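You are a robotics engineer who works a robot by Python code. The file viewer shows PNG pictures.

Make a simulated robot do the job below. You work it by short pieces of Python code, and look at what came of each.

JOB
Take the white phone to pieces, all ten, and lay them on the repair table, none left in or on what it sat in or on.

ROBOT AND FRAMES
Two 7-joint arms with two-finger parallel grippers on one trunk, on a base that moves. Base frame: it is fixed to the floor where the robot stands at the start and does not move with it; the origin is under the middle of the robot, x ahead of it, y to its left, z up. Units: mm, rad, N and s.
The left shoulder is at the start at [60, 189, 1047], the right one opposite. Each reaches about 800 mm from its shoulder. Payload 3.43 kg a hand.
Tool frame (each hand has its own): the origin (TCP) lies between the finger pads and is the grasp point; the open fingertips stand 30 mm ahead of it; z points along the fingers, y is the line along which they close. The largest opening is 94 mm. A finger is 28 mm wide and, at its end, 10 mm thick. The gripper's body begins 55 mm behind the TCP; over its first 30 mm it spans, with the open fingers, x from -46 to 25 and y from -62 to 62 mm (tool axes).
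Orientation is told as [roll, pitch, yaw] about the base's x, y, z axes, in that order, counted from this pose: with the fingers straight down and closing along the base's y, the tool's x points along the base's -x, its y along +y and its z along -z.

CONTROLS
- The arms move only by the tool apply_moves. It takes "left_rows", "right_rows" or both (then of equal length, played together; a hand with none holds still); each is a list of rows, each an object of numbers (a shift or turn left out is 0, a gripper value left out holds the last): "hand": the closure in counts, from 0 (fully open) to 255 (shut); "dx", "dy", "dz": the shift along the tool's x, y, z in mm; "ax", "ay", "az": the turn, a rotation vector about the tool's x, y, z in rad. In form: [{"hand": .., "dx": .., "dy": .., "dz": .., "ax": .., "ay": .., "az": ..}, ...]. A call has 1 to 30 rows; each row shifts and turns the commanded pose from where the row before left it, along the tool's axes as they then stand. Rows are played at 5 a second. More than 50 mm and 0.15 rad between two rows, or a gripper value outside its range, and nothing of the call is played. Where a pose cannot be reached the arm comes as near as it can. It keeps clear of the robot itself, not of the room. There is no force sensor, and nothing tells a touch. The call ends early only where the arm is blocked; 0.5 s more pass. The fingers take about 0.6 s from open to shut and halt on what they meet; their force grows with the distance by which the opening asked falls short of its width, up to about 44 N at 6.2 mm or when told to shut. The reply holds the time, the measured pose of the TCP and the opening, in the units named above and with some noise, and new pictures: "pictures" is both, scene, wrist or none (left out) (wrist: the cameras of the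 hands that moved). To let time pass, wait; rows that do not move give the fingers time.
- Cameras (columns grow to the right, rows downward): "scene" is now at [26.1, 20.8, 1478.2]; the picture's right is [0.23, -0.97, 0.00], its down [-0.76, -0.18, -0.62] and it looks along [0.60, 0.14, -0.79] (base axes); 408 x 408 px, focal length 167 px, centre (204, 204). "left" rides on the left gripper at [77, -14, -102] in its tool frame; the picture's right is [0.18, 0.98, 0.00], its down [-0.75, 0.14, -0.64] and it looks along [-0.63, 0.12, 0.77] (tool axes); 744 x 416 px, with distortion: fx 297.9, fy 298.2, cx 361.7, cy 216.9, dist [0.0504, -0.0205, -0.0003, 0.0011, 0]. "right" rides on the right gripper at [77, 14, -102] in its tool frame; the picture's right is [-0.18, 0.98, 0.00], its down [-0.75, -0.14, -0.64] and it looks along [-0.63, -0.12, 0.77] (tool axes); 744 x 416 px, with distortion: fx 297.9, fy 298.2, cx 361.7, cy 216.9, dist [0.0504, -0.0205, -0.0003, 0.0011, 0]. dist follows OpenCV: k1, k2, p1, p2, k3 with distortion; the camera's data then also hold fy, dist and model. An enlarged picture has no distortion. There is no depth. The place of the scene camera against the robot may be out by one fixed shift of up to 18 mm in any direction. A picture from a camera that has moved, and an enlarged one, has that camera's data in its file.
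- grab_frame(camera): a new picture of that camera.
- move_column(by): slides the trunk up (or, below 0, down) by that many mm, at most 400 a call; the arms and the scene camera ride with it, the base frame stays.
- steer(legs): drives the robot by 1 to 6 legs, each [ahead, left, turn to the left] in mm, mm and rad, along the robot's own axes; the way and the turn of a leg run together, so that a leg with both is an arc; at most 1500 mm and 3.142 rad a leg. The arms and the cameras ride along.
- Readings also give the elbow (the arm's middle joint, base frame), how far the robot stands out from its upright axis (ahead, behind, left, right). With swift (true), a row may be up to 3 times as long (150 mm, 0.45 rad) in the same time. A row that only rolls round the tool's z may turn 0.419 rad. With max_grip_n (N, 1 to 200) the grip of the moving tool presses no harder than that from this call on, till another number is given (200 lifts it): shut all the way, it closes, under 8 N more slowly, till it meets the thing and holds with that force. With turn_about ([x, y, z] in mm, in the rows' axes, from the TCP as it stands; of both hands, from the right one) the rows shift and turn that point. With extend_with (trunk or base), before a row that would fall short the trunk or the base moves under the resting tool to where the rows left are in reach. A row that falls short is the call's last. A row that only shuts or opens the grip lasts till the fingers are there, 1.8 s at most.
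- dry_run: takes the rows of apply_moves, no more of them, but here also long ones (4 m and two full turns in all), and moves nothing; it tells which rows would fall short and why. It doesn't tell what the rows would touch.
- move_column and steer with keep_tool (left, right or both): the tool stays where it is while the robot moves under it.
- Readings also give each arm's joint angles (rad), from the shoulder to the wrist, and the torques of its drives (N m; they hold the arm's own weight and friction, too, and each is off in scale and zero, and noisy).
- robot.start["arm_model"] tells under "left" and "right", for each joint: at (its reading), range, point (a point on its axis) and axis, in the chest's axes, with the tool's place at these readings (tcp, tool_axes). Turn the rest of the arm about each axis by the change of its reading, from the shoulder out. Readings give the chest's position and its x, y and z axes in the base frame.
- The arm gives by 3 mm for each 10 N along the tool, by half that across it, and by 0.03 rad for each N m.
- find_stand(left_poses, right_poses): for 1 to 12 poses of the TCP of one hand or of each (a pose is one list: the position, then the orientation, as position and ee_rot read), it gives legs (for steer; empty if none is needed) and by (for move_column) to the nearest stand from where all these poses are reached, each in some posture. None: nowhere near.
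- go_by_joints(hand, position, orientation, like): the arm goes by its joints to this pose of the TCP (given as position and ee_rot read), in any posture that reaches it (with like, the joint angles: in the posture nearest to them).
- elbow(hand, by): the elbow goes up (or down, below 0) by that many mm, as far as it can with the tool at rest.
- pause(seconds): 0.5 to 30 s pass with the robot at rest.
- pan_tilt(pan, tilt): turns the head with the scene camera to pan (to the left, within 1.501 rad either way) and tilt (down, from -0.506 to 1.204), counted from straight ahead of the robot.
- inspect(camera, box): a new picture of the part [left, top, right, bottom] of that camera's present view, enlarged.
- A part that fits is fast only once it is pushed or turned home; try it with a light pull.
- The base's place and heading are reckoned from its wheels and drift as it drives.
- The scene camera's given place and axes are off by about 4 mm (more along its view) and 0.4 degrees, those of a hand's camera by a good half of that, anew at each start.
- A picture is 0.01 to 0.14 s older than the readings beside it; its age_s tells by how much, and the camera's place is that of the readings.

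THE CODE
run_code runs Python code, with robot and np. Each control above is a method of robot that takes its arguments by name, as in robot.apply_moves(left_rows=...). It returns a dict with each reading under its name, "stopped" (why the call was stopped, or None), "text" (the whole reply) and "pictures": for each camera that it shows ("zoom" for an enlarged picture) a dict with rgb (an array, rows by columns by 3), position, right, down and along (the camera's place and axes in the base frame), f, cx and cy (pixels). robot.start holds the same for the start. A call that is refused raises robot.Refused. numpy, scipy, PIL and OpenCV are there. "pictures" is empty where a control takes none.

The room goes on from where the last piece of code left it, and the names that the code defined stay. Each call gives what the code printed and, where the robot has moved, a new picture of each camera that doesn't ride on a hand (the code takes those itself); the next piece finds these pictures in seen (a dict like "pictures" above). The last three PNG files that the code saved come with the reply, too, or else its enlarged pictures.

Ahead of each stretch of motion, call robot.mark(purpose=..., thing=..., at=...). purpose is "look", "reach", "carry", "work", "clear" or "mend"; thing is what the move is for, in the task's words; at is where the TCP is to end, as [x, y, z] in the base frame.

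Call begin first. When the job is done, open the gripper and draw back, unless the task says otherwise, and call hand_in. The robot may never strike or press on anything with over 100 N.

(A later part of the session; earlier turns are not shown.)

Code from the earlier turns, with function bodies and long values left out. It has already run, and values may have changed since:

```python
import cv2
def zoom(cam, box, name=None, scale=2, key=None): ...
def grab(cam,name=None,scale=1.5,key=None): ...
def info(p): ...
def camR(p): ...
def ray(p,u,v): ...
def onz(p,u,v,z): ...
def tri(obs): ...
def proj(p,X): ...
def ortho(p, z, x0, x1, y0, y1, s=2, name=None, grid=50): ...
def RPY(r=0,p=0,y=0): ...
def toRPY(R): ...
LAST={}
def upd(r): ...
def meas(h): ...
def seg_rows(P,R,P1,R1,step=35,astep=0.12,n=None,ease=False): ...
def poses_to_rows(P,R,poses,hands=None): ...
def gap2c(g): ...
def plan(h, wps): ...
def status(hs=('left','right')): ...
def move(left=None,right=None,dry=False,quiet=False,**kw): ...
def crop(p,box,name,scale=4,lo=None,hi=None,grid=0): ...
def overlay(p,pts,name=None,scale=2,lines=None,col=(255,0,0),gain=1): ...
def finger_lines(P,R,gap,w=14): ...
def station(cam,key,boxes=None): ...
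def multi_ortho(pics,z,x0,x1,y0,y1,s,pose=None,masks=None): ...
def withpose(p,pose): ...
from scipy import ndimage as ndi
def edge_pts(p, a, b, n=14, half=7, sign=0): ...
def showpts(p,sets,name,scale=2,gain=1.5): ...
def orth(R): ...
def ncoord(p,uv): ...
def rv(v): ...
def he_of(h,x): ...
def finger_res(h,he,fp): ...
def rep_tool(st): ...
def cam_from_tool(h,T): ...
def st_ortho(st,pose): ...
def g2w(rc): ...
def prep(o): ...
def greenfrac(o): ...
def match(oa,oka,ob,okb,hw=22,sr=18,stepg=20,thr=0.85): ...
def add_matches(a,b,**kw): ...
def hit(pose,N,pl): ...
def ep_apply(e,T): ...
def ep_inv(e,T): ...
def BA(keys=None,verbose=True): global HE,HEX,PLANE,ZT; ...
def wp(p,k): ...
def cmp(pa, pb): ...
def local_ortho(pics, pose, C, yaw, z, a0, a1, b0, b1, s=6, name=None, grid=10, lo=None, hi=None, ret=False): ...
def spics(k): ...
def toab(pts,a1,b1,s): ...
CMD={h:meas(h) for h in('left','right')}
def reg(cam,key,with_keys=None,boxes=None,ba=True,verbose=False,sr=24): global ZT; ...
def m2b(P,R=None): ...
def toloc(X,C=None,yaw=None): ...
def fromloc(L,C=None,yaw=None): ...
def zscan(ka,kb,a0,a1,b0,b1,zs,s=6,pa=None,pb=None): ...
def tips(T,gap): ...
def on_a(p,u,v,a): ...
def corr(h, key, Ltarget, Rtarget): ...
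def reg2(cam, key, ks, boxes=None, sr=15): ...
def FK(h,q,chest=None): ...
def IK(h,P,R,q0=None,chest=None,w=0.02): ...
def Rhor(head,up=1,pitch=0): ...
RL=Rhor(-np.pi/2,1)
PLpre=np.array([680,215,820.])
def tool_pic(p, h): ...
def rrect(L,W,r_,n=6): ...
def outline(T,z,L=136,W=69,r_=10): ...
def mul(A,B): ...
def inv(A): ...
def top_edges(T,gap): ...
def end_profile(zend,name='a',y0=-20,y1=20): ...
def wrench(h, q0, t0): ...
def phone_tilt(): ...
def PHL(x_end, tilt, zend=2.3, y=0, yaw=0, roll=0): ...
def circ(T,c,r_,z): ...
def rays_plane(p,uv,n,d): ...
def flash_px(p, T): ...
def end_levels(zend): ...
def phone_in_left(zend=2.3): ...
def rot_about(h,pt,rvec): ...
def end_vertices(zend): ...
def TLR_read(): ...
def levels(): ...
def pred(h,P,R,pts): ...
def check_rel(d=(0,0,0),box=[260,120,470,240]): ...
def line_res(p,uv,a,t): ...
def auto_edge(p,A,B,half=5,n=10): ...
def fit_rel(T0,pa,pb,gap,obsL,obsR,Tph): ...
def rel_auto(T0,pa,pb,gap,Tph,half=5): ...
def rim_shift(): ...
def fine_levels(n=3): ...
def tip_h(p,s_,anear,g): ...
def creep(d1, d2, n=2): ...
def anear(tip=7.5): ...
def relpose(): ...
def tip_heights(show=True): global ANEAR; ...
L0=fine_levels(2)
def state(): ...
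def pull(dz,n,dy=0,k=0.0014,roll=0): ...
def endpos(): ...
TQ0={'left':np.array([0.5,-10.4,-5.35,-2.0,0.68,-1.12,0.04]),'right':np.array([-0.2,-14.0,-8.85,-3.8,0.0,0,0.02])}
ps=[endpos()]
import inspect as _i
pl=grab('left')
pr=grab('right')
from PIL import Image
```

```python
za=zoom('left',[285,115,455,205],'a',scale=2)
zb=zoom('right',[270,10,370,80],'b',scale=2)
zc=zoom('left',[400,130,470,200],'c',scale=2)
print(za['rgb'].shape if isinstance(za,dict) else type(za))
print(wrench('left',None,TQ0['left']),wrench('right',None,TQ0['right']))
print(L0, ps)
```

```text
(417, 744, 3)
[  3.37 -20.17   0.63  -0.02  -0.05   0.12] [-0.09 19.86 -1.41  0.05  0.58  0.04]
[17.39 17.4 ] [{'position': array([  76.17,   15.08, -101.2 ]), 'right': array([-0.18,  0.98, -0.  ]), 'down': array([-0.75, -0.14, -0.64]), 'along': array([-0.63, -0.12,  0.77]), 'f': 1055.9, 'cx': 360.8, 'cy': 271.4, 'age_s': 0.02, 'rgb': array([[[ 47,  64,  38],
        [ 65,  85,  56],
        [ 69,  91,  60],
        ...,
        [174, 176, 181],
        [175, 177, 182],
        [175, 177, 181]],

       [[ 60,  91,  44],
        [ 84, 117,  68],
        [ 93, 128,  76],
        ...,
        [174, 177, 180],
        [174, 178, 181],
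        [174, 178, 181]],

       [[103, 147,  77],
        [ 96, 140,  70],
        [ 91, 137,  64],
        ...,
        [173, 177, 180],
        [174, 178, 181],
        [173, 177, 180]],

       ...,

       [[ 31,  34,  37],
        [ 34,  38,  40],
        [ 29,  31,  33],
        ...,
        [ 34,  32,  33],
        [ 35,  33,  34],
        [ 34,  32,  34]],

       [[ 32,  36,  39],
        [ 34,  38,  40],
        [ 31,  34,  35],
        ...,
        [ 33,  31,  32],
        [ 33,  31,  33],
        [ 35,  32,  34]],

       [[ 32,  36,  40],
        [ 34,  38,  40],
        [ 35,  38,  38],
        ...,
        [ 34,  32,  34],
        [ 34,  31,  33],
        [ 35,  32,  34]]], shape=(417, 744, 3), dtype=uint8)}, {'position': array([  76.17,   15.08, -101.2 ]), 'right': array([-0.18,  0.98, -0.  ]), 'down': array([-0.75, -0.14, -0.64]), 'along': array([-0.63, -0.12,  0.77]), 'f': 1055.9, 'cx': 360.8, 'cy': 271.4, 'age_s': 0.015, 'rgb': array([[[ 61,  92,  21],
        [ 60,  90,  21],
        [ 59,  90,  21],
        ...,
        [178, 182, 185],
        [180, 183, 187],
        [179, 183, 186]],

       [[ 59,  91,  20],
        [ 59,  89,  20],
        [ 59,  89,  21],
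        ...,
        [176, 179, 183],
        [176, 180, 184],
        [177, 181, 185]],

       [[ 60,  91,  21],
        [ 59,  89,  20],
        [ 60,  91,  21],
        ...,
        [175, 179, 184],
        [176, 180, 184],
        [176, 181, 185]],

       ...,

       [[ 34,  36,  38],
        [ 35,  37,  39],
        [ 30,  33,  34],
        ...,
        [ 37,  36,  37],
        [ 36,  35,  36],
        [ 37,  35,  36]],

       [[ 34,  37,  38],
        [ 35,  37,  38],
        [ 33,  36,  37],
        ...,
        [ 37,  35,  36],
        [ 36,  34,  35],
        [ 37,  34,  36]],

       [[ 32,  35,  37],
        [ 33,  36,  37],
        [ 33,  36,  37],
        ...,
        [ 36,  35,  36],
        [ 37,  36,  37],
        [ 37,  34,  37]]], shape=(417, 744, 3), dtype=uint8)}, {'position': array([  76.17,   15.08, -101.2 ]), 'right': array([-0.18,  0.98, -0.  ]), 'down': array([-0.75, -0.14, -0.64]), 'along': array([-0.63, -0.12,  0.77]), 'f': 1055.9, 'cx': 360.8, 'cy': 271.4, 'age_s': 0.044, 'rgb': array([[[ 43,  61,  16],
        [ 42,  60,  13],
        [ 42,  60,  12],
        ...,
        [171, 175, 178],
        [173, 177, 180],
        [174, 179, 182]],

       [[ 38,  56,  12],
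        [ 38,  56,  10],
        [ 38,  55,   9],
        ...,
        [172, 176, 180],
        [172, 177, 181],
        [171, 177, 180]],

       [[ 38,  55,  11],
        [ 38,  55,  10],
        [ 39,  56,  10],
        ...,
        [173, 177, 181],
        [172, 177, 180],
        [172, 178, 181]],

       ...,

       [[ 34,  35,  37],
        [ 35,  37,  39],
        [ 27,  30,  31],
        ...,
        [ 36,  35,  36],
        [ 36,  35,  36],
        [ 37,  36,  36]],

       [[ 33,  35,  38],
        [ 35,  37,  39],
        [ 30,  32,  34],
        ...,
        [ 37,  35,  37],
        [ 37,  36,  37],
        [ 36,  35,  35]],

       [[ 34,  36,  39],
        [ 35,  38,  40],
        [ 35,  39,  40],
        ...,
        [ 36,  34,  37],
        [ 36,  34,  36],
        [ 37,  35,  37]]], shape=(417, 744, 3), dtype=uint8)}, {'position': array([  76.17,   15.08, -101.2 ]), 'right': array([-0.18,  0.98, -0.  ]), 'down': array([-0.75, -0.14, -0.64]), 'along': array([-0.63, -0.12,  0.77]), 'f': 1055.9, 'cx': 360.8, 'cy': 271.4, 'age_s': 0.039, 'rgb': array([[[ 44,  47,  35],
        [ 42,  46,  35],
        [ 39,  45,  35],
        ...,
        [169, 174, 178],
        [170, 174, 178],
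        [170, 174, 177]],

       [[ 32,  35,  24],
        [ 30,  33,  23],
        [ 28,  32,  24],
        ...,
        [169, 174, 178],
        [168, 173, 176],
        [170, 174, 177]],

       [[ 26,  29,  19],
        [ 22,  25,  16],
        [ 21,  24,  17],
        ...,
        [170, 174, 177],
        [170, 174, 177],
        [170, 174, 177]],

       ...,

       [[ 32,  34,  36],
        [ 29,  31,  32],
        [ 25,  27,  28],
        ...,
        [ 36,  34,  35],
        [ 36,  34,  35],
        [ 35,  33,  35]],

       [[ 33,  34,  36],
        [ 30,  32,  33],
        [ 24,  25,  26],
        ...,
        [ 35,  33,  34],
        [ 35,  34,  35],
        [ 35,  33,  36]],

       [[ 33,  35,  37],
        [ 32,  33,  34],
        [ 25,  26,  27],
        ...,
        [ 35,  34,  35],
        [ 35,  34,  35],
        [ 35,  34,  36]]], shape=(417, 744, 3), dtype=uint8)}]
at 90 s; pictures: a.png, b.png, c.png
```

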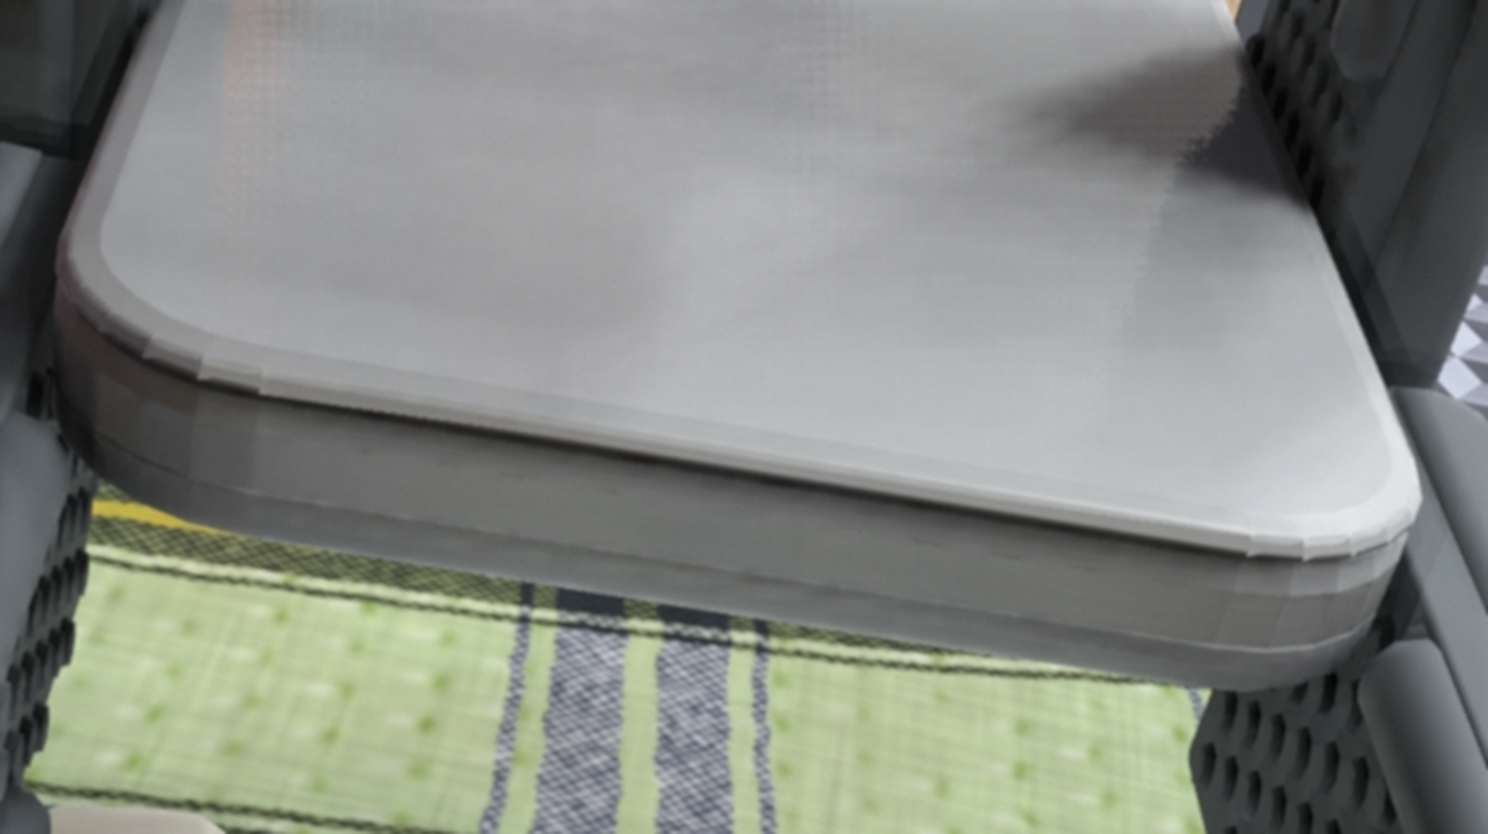

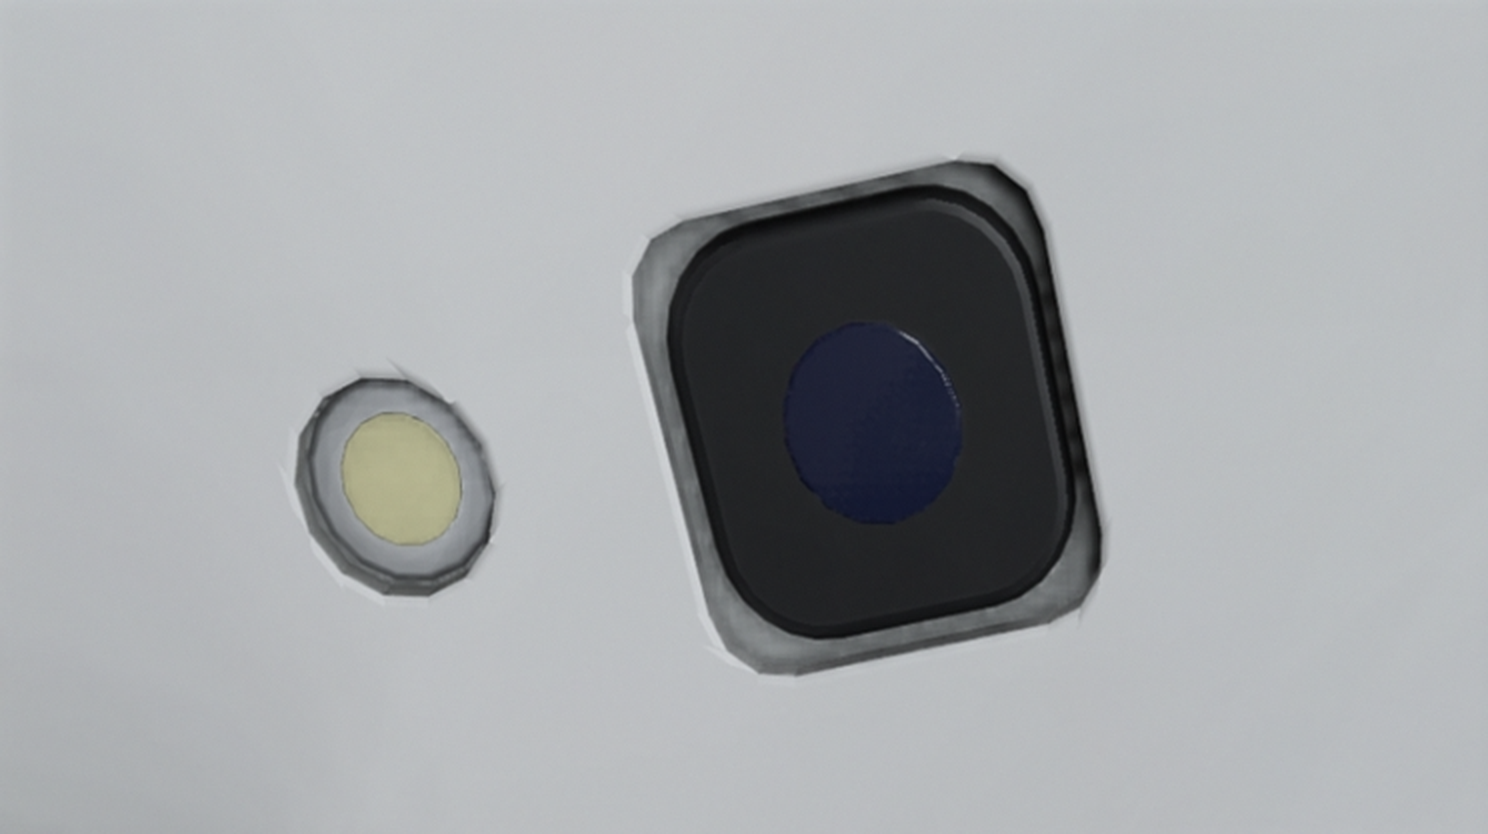

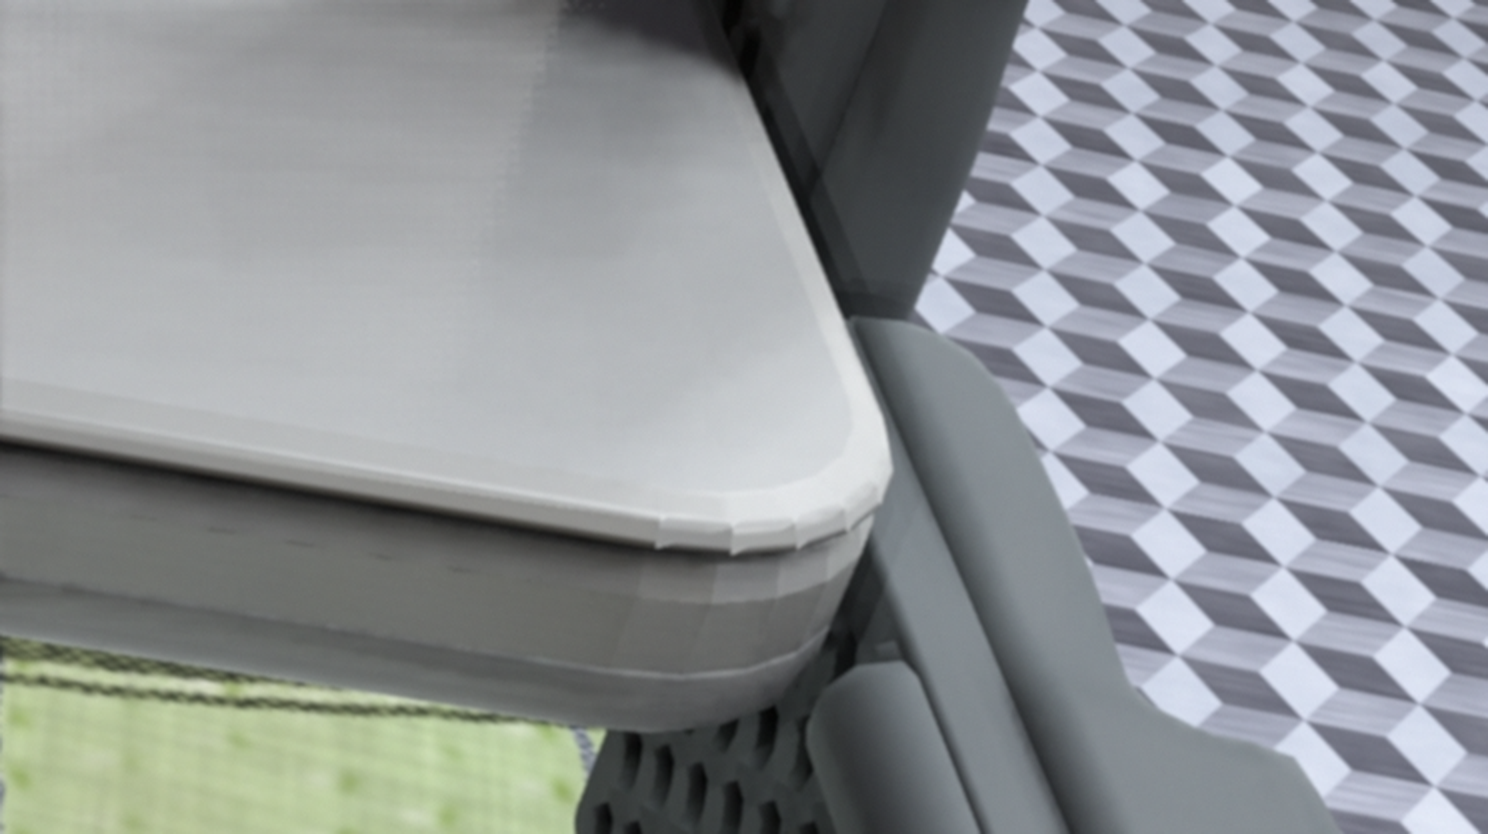

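```python
def dev():
    out={}
    for h in ('left','right'):
        P,R=meas(h); out[h]=np.round(P-CMD[h][0],2)
    return out
def rep(tag=''):
    d=dev(); wl=wrench('left',None,TQ0['left']); wr=wrench('right',None,TQ0['right'])
    print(tag,'devL',d['left'],'devR',d['right'],'\n   FL',np.round(wl,2),'FR',np.round(wr,2))
robot.mark(purpose='work',thing='back cover of the white phone',at=[680.4,162.5,854])
move(right=[dict(d=[0,-10,0],n=2)],quiet=True); rep('unloaded')
move(right=[dict(d=[0,0,4],n=2)],quiet=True); rep('up4')
print({k:v for k,v in LAST.items() if k not in('text','pictures')}.keys())
```

```text
unloaded devL [-0.4  0.5 -1.1] devR [-0.8 -0.6 -0.6] 
   FL [ 2.04 -4.01 -0.87 -0.29  0.03 -0.02] FR [-1.26  1.57  0.19  0.55 -0.03  0.06]
up4 devL [-1.  -0.1  0.4] devR [ 0.5 -0.5 -2.2] 
   FL [ 3.12 -2.2  -5.2  -0.19 -0.02 -0.08] FR [-3.12  1.6   6.37  0.17 -0.1   0.02]
dict_keys(['stopped', 'clock', 'left_position', 'left_ee_rot', 'left_finger_gap', 'left_joint angles', 'left_joint torques', 'left_elbow', 'right_position', 'right_ee_rot', 'right_finger_gap', 'right_joint angles', 'right_joint torques', 'right_elbow', 'trunk travel left (down, up)', 'robot x, y, heading', 'stands out', 'chest position', 'chest axes', 'head pan, tilt', "right joints allow a turn about the tool's z of", "left joints allow a turn about the tool's z of", 'right hand out of reach, approached as far as the arm can'])
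at 92 s; pictures: scene
```

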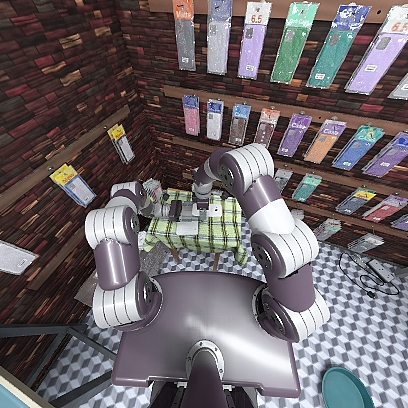

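```python
robot.mark(purpose='reach',thing='back cover of the white phone',at=[680.0,192,866])
move(right=[dict(d=[0,0,-3],n=1,gap=76),dict(d=[0,0,0],n=1),dict(p=[680.0,162.5,869],n=2),dict(p=[680.0,192,869],n=2),dict(p=[680.0,192,866],n=2)],quiet=True,max_grip_n=200)
rep()
print(tip_heights())
print(levels(),fine_levels())
print(LAST['right_finger_gap'],LAST['left_finger_gap'])
```

```text
devL [ 0.4 -0.5  0. ] devR [-0.9  1.  -1. ] 
   FL [ 0.2   0.67 -0.35 -0.09  0.01 -0.08] FR [ 0.19  0.17  0.35 -0.02  0.    0.01]
[7.17 7.53]
rim 17.48 band/frame 15.2 frame/display 12.0
None [17.41 17.43]
75.5 68.3
at 94 s; pictures: scene, b.png
```

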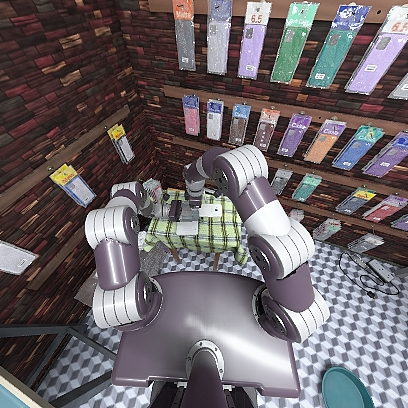

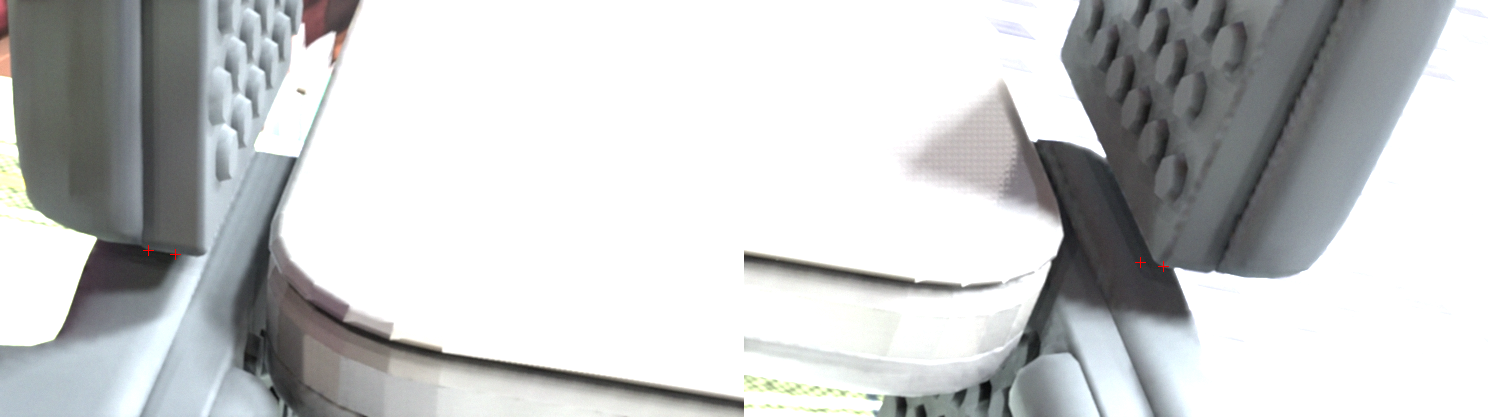

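```python
BXA=[280,130,404,200]; BXB=[345,135,469,205]
def avgzoom(box,n=4,cam='left'):
    acc=0
    for i in range(n):
        p=robot.inspect(camera=cam,box=box)['pictures']['zoom']
        acc=acc+p['rgb'].astype(np.float32)
    return acc/n,p
RA,pA=avgzoom(BXA); RB,pB=avgzoom(BXB)
print(pA['f'],pA['cx'],pA['cy'],pB['f'],pB['cx'],pB['cy'],RA.shape)
def show(im,name,box=None,scale=2,lo=None,hi=None,grid=50):
    g=im if box is None else im[box[1]:box[3],box[0]:box[2]]
    lo=np.percentile(g,1) if lo is None else lo; hi=np.percentile(g,99) if hi is None else hi
    o=np.clip((g-lo)/(hi-lo)*255,0,255).astype(np.uint8)
    o=cv2.resize(o,None,fx=scale,fy=scale,interpolation=cv2.INTER_CUBIC)
    if o.ndim==2: o=np.dstack([o]*3)
    o=np.ascontiguousarray(o)
    x0,y0=(0,0) if box is None else box[:2]
    if grid:
        for x in range((x0//grid+1)*grid,x0+g.shape[1],grid):
            cv2.line(o,(int((x-x0)*scale),0),(int((x-x0)*scale),8),(255,0,0),1); cv2.putText(o,str(x),(int((x-x0)*scale)-10,20),0,0.4,(255,0,0),1)
        for y in range((y0//grid+1)*grid,y0+g.shape[0],grid):
            cv2.line(o,(0,int((y-y0)*scale)),(8,int((y-y0)*scale)),(255,0,0),1); cv2.putText(o,str(y),(10,int((y-y0)*scale)+4),0,0.4,(255,0,0),1)
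    Image.fromarray(o).save(name+'.png')
show(RA,'a'); show(RB,'b')
```

```text
1783.8 489.4 517.3 1781.8 103.4 487.3 (417, 744, 3)
at 94 s; pictures: a.png, b.png
```

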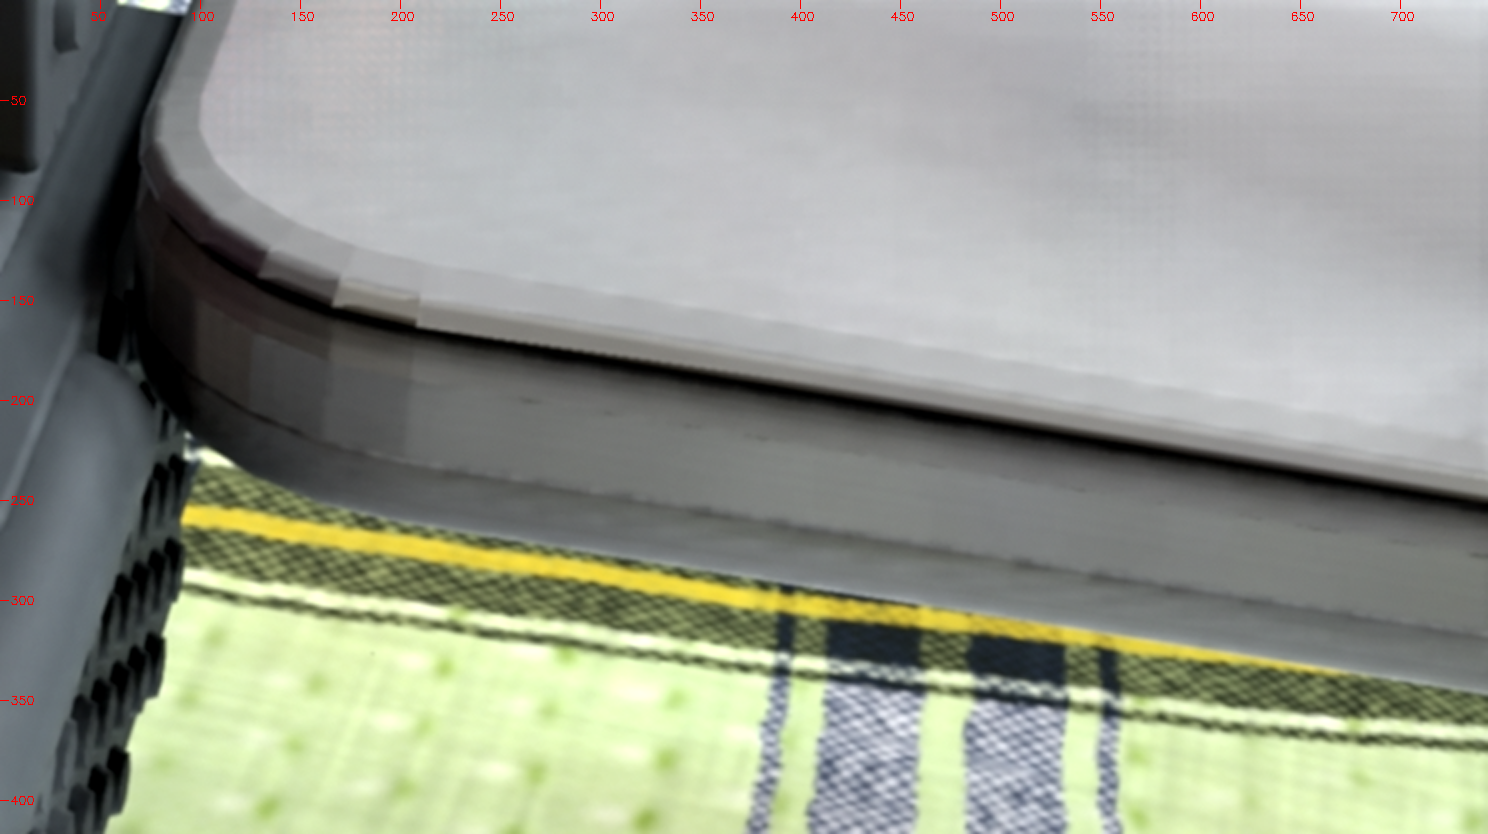

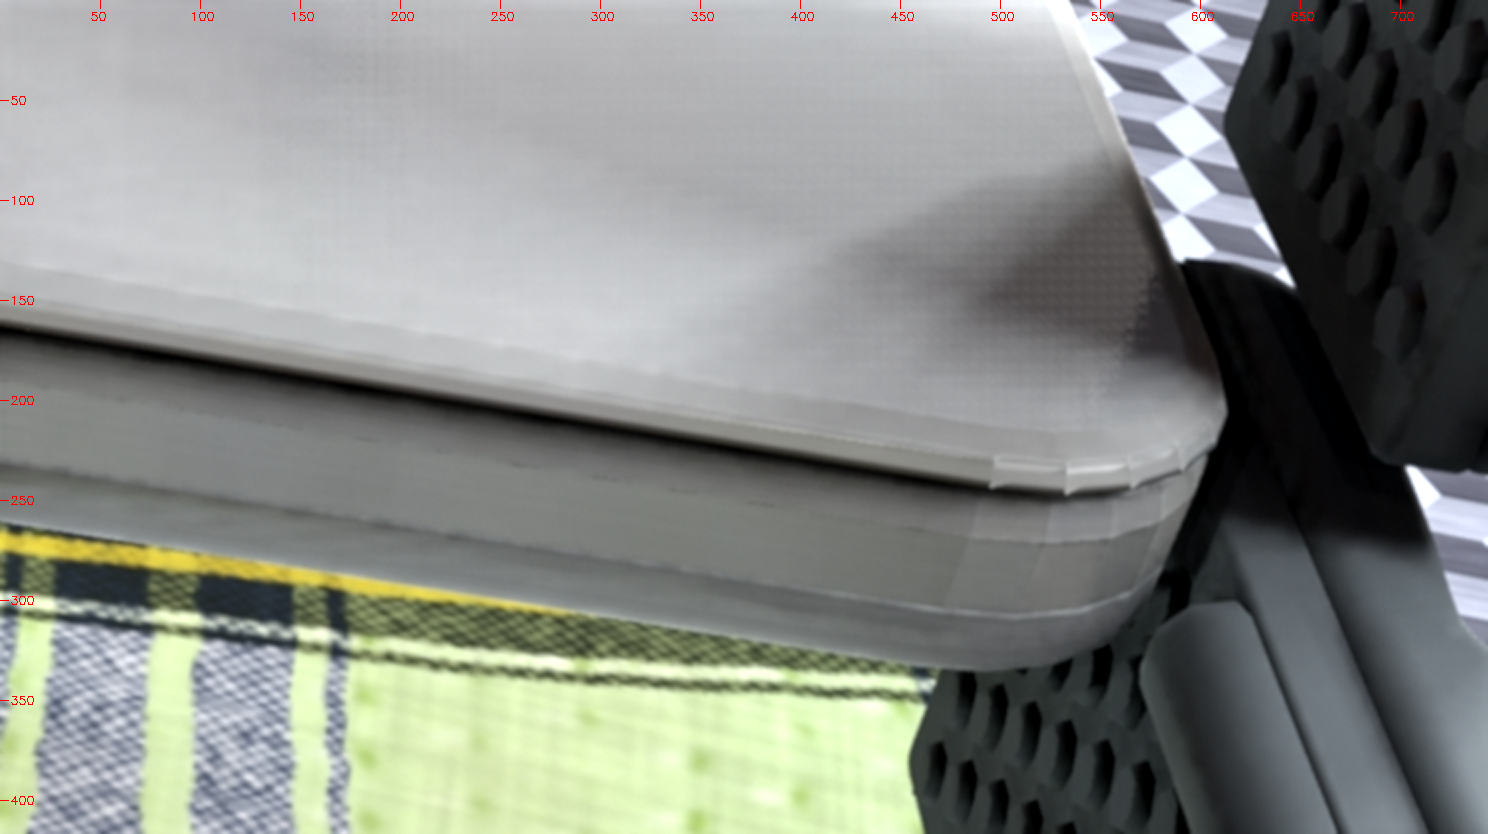

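```python
def _hp(im):
    g=np.log(im.mean(2)+8); return cv2.GaussianBlur(g,(0,0),1.0)-cv2.GaussianBlur(g,(0,0),5)
def _mask(poly):
    m=np.zeros((417,744),np.uint8); cv2.fillPoly(m,[np.array(poly,np.int32)],1); return m>0
MK={'A_cov':_mask([(115,118),(230,148),(230,167),(165,156),(115,132)]),
    'A_frm':_mask([(110,160),(230,185),(230,242),(150,228),(110,208)]),
    'B_cov':_mask([(470,220),(580,220),(603,212),(600,230),(570,245),(530,250),(470,245)]),
    'B_frm':_mask([(455,258),(530,262),(580,255),(565,305),(520,316),(455,312)])}
def lk(ref,im,m):
    a=_hp(ref); b=_hp(im); gx=cv2.Sobel(a,cv2.CV_32F,1,0,ksize=3)/8; gy=cv2.Sobel(a,cv2.CV_32F,0,1,ksize=3)/8
    ys,xs=np.nonzero(m); d=np.zeros(2)
    for it in range(12):
        bb=ndi.map_coordinates(b,[ys+d[1],xs+d[0]],order=3)
        J=np.stack([gx[m],gy[m],a[m],np.ones(len(xs))],1)
        s=np.linalg.lstsq(J,bb,rcond=None)[0]
        d-=s[:2]/max(s[2],0.3)
    return d
REF=[RA,RB]
def shifts(n=3,pr=True):
    a,_=avgzoom(BXA,n); b,_=avgzoom(BXB,n)
    o={k:lk(REF[0] if k[0]=='A' else REF[1],a if k[0]=='A' else b,m)/14.3 for k,m in MK.items()}
    ra=o['A_cov']-o['A_frm']; rb=o['B_cov']-o['B_frm']
    if pr: print('  cover-frame (mm right,down) A',np.round(ra,3),'B',np.round(rb,3),' frame',np.round(o['A_frm'],3),np.round(o['B_frm'],3))
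    return ra,rb
np.set_printoptions(precision=3,suppress=True)
shifts()
robot.mark(purpose='work',thing='back cover of the white phone',at=[680.0,192,865.4])
move(right=[dict(d=[0,0,-0.6],n=1)],quiet=True)
print(tip_heights(False))
move(right=[dict(d=[0,0,0],n=1,gap=0)],quiet=True,max_grip_n=20)
print(tip_heights(),LAST['right_finger_gap']); rep(); shifts()
```

```text
cover-frame (mm right,down) A [0.001 0.   ] B [0. 0.]  frame [-0.002 -0.   ] [-0.001 -0.   ]
[6.2 6.6]
[6.43 6.3 ] 68.9
 devL [ 0.1 -0.5  0. ] devR [0.9 0.  0.2] 
   FL [ 1.39 -0.61  0.02  0.02  0.01  0.24] FR [-2.34 -1.14  1.26  0.23 -0.11  0.05]
  cover-frame (mm right,down) A [-0.008 -0.012] B [-0.005 -0.01 ]  frame [ 0.007 -0.001] [0.005 0.003]
at 95 s; pictures: scene, b.png
```

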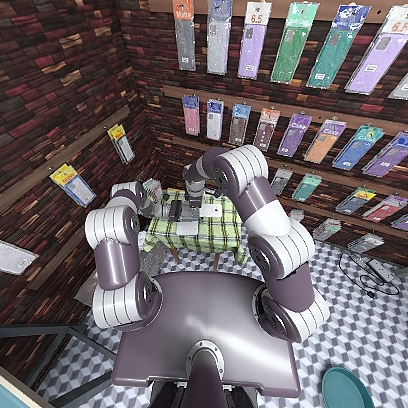

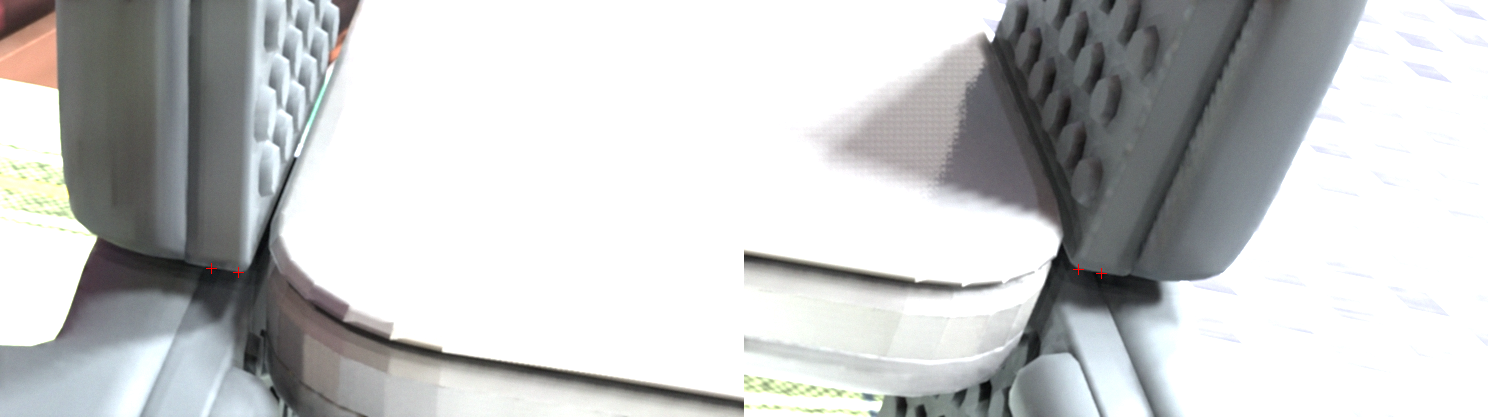

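```python
robot.mark(purpose='work',thing='back cover of the white phone',at=[684,192,865.4])
move(right=[dict(d=[5,0,0],n=2)],quiet=True,max_grip_n=20)
rep('lat+5'); shifts(); print(tip_heights(False),LAST['right_finger_gap'])
move(right=[dict(d=[-5,5,0],n=2)],quiet=True)
rep('len+5'); shifts(); print(tip_heights(False),LAST['right_finger_gap'], relpose())
```

```text
lat+5 devL [ 1.7 -1.8 -1.5] devR [-3.3  0.1  0.5] 
   FL [-4.25  1.7   0.62  0.21 -0.19 -0.58] FR [ 7.93 -0.4  -1.14 -0.16  0.52 -0.05]
  cover-frame (mm right,down) A [-0.012 -0.012] B [ 0.021 -0.008]  frame [-0.009 -0.003] [-0.037 -0.   ]
[6.43 6.3 ] 68.8
len+5 devL [-0.4  3.4 -0.7] devR [-1.4 -1.5  0.5] 
   FL [ 2.75 -6.46  0.11  0.23 -0.03  0.22] FR [-2.5   6.19  1.77  0.25  0.33  0.11]
  cover-frame (mm right,down) A [-0.002  0.003] B [-0.014 -0.003]  frame [ 0.001 -0.005] [ 0.011 -0.   ]
[6.4  6.27] 68.8 [0.    0.001 0.002]
at 96 s; pictures: scene, 467_zoom.png, 468_zoom.png, 469_zoom.png
```

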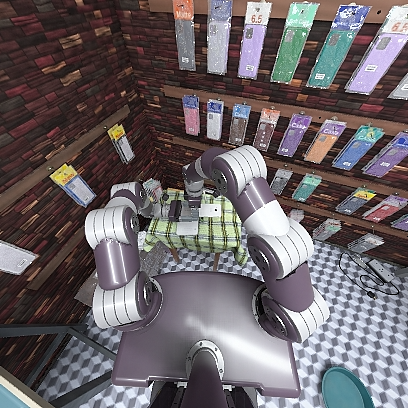

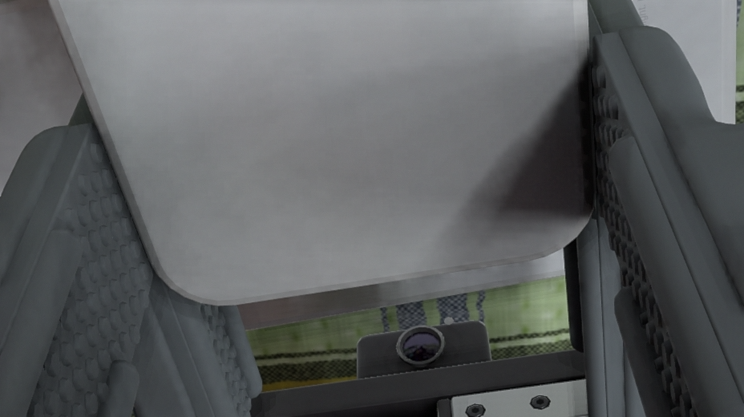

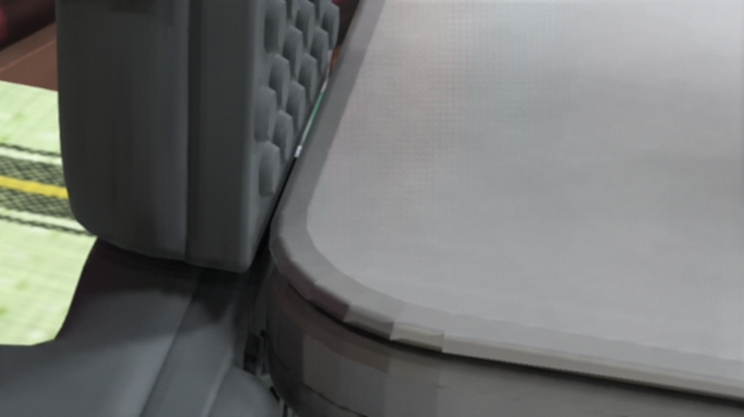

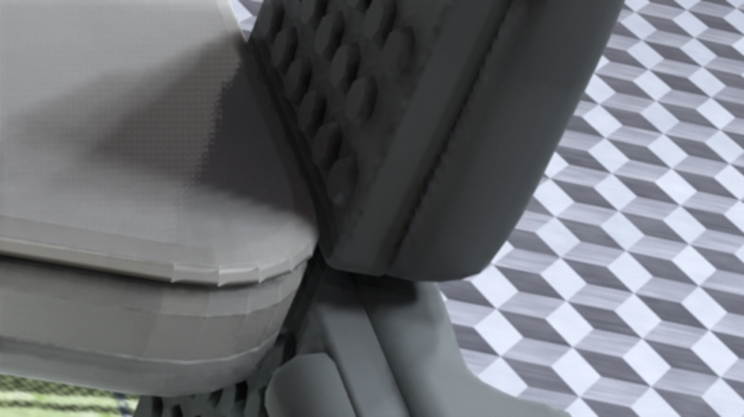

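```python
BXR=[290,190,450,280]
RR_,pR=avgzoom(BXR,2,'right'); show(RR_,'a')
def rshift():
    a,_=avgzoom(BXR,1,'right')
    return a
move(right=[dict(d=[0,5,0],n=2)],quiet=True)
rep('len+10'); shifts(); print(tip_heights(False),LAST['right_finger_gap'])
R1=rshift(); show(R1,'b')
print(pR['f'])
```

```text
len+10 devL [-1.3  4.  -1.5] devR [-1.1 -3.1 -0.9] 
   FL [  4.97 -14.51   0.28  -0.15   0.05   0.04] FR [-1.23 15.28 -1.29 -0.02  0.56  0.05]
  cover-frame (mm right,down) A [0.013 0.012] B [-0.008 -0.008]  frame [ 0.005 -0.006] [0.018 0.002]
[6.26 6.19] 68.9
1383.5
at 97 s; pictures: scene, a.png, b.png
```

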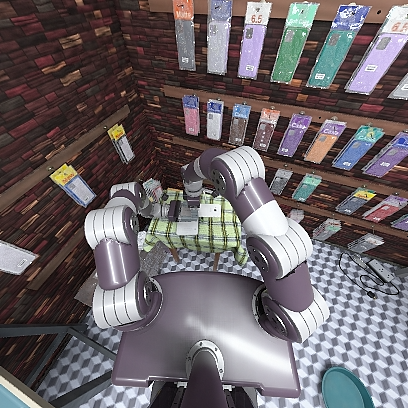

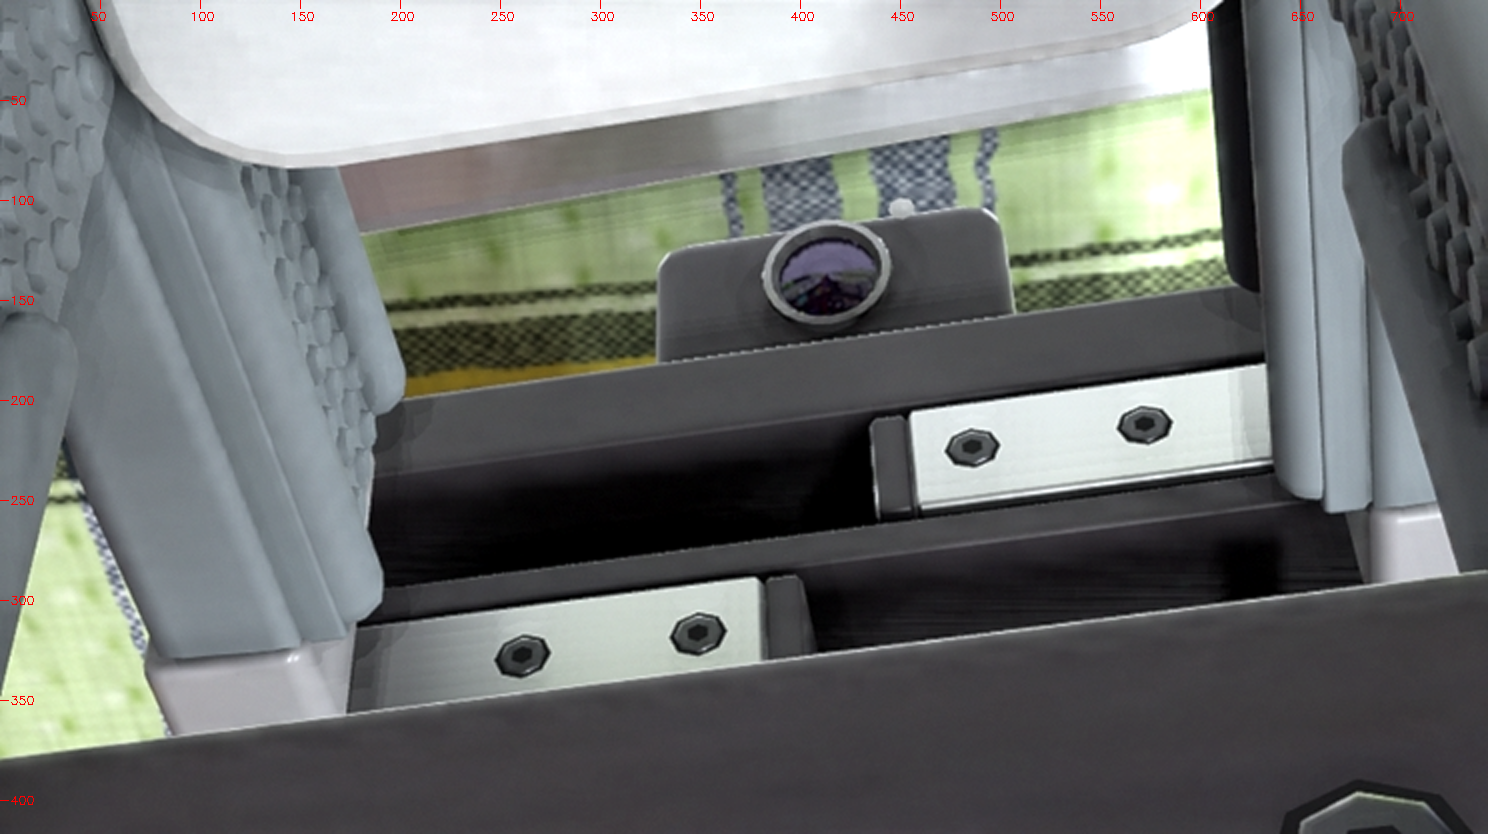

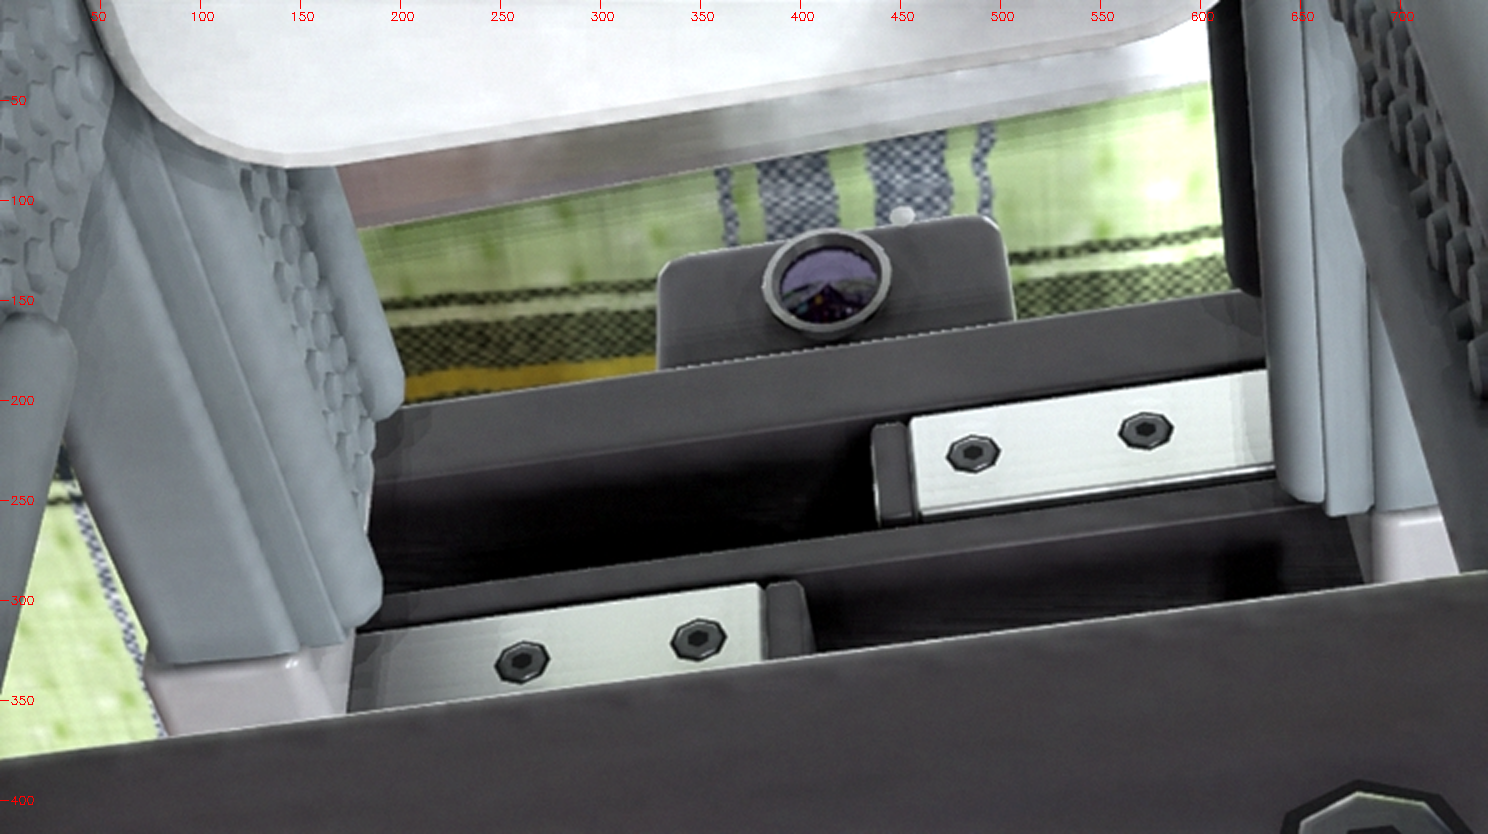

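```python
robot.mark(purpose='work',thing='back cover of the white phone',at=[680,192,872])
move(right=[dict(d=[0,-10,0],n=2)],quiet=True)
rep('0'); shifts(); print(tip_heights(False),LAST['right_finger_gap'],fine_levels())
pull(5,2)
rep('up5'); shifts(); print(tip_heights(False),LAST['right_finger_gap'],fine_levels())
show(avgzoom(BXB,1)[0],'a',scale=1)
```

```text
0 devL [-0.7 -1.7 -1.3] devR [-0.7  0.3 -0.3] 
   FL [ 1.03  0.06  0.54  0.01 -0.02  0.34] FR [-3.45 -1.25  1.46 -0.02 -0.32 -0.01]
  cover-frame (mm right,down) A [ 0.007 -0.004] B [-0.007 -0.007]  frame [0.005 0.001] [0.01  0.002]
[6.2  6.24] 68.8 [17.419 17.437]
lift [0.043, 0.056] tips [6.25, 6.31] a -61.5 gap 68.9 F [-4.7, -1.6, 7.9] [2.2, 2.7, -4.9] rel [-0.0011, -0.0038, 0.0035]
up5 devL [-0.3  -2.2   0.95] devR [-0.4 -0.1 -3.5] 
   FL [ 2.21  2.68 -4.91 -0.01  0.    0.36] FR [-4.67 -1.62  7.94 -0.13 -0.11  0.02]
  cover-frame (mm right,down) A [ 0.012 -0.013] B [ 0.01  -0.019]  frame [0.015 0.   ] [ 0.013 -0.002]
[6.25 6.31] 68.9 [17.435 17.456]
at 99 s; pictures: scene, b.png, a.png
```

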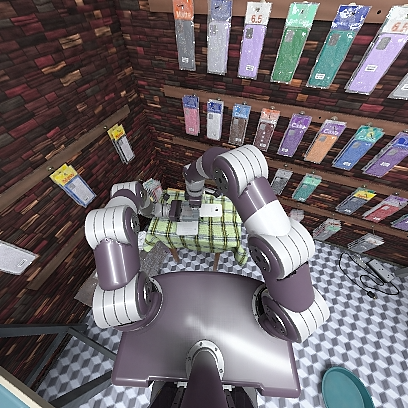

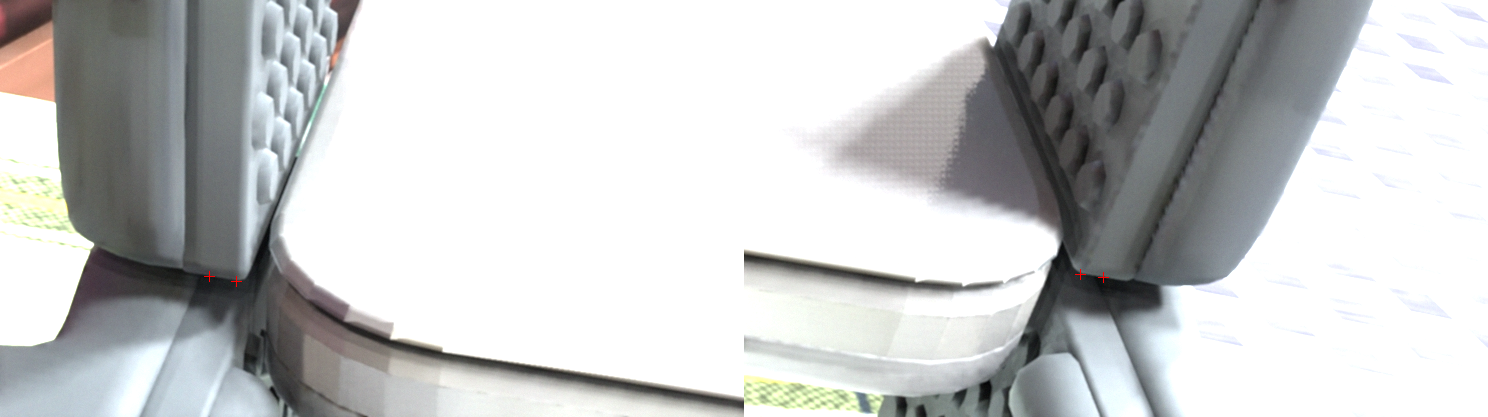

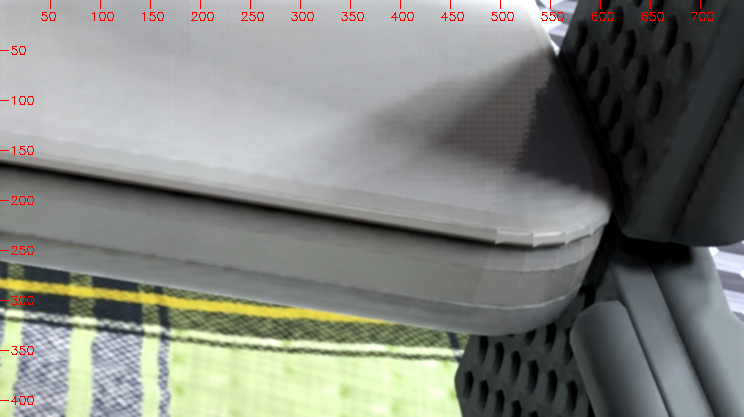

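```python
for d in (2.5,1.5,1.5):
    pull(d,1)
    ra,rb=shifts(); th=tip_heights(False)
    if max(th)>6.65: break
show(avgzoom(BXB,1)[0],'a',scale=1)
```

```text
lift [0.055, 0.073] tips [6.27, 6.74] a -61.38 gap 68.9 F [-3.1, -3.1, 12.4] [4.1, 4.4, -9.6] rel [-0.0061, -0.0009, 0.0094]
  cover-frame (mm right,down) A [ 0.017 -0.021] B [ 0.017 -0.026]  frame [0.014 0.002] [0.017 0.001]
at 99 s; pictures: scene, b.png, a.png
```

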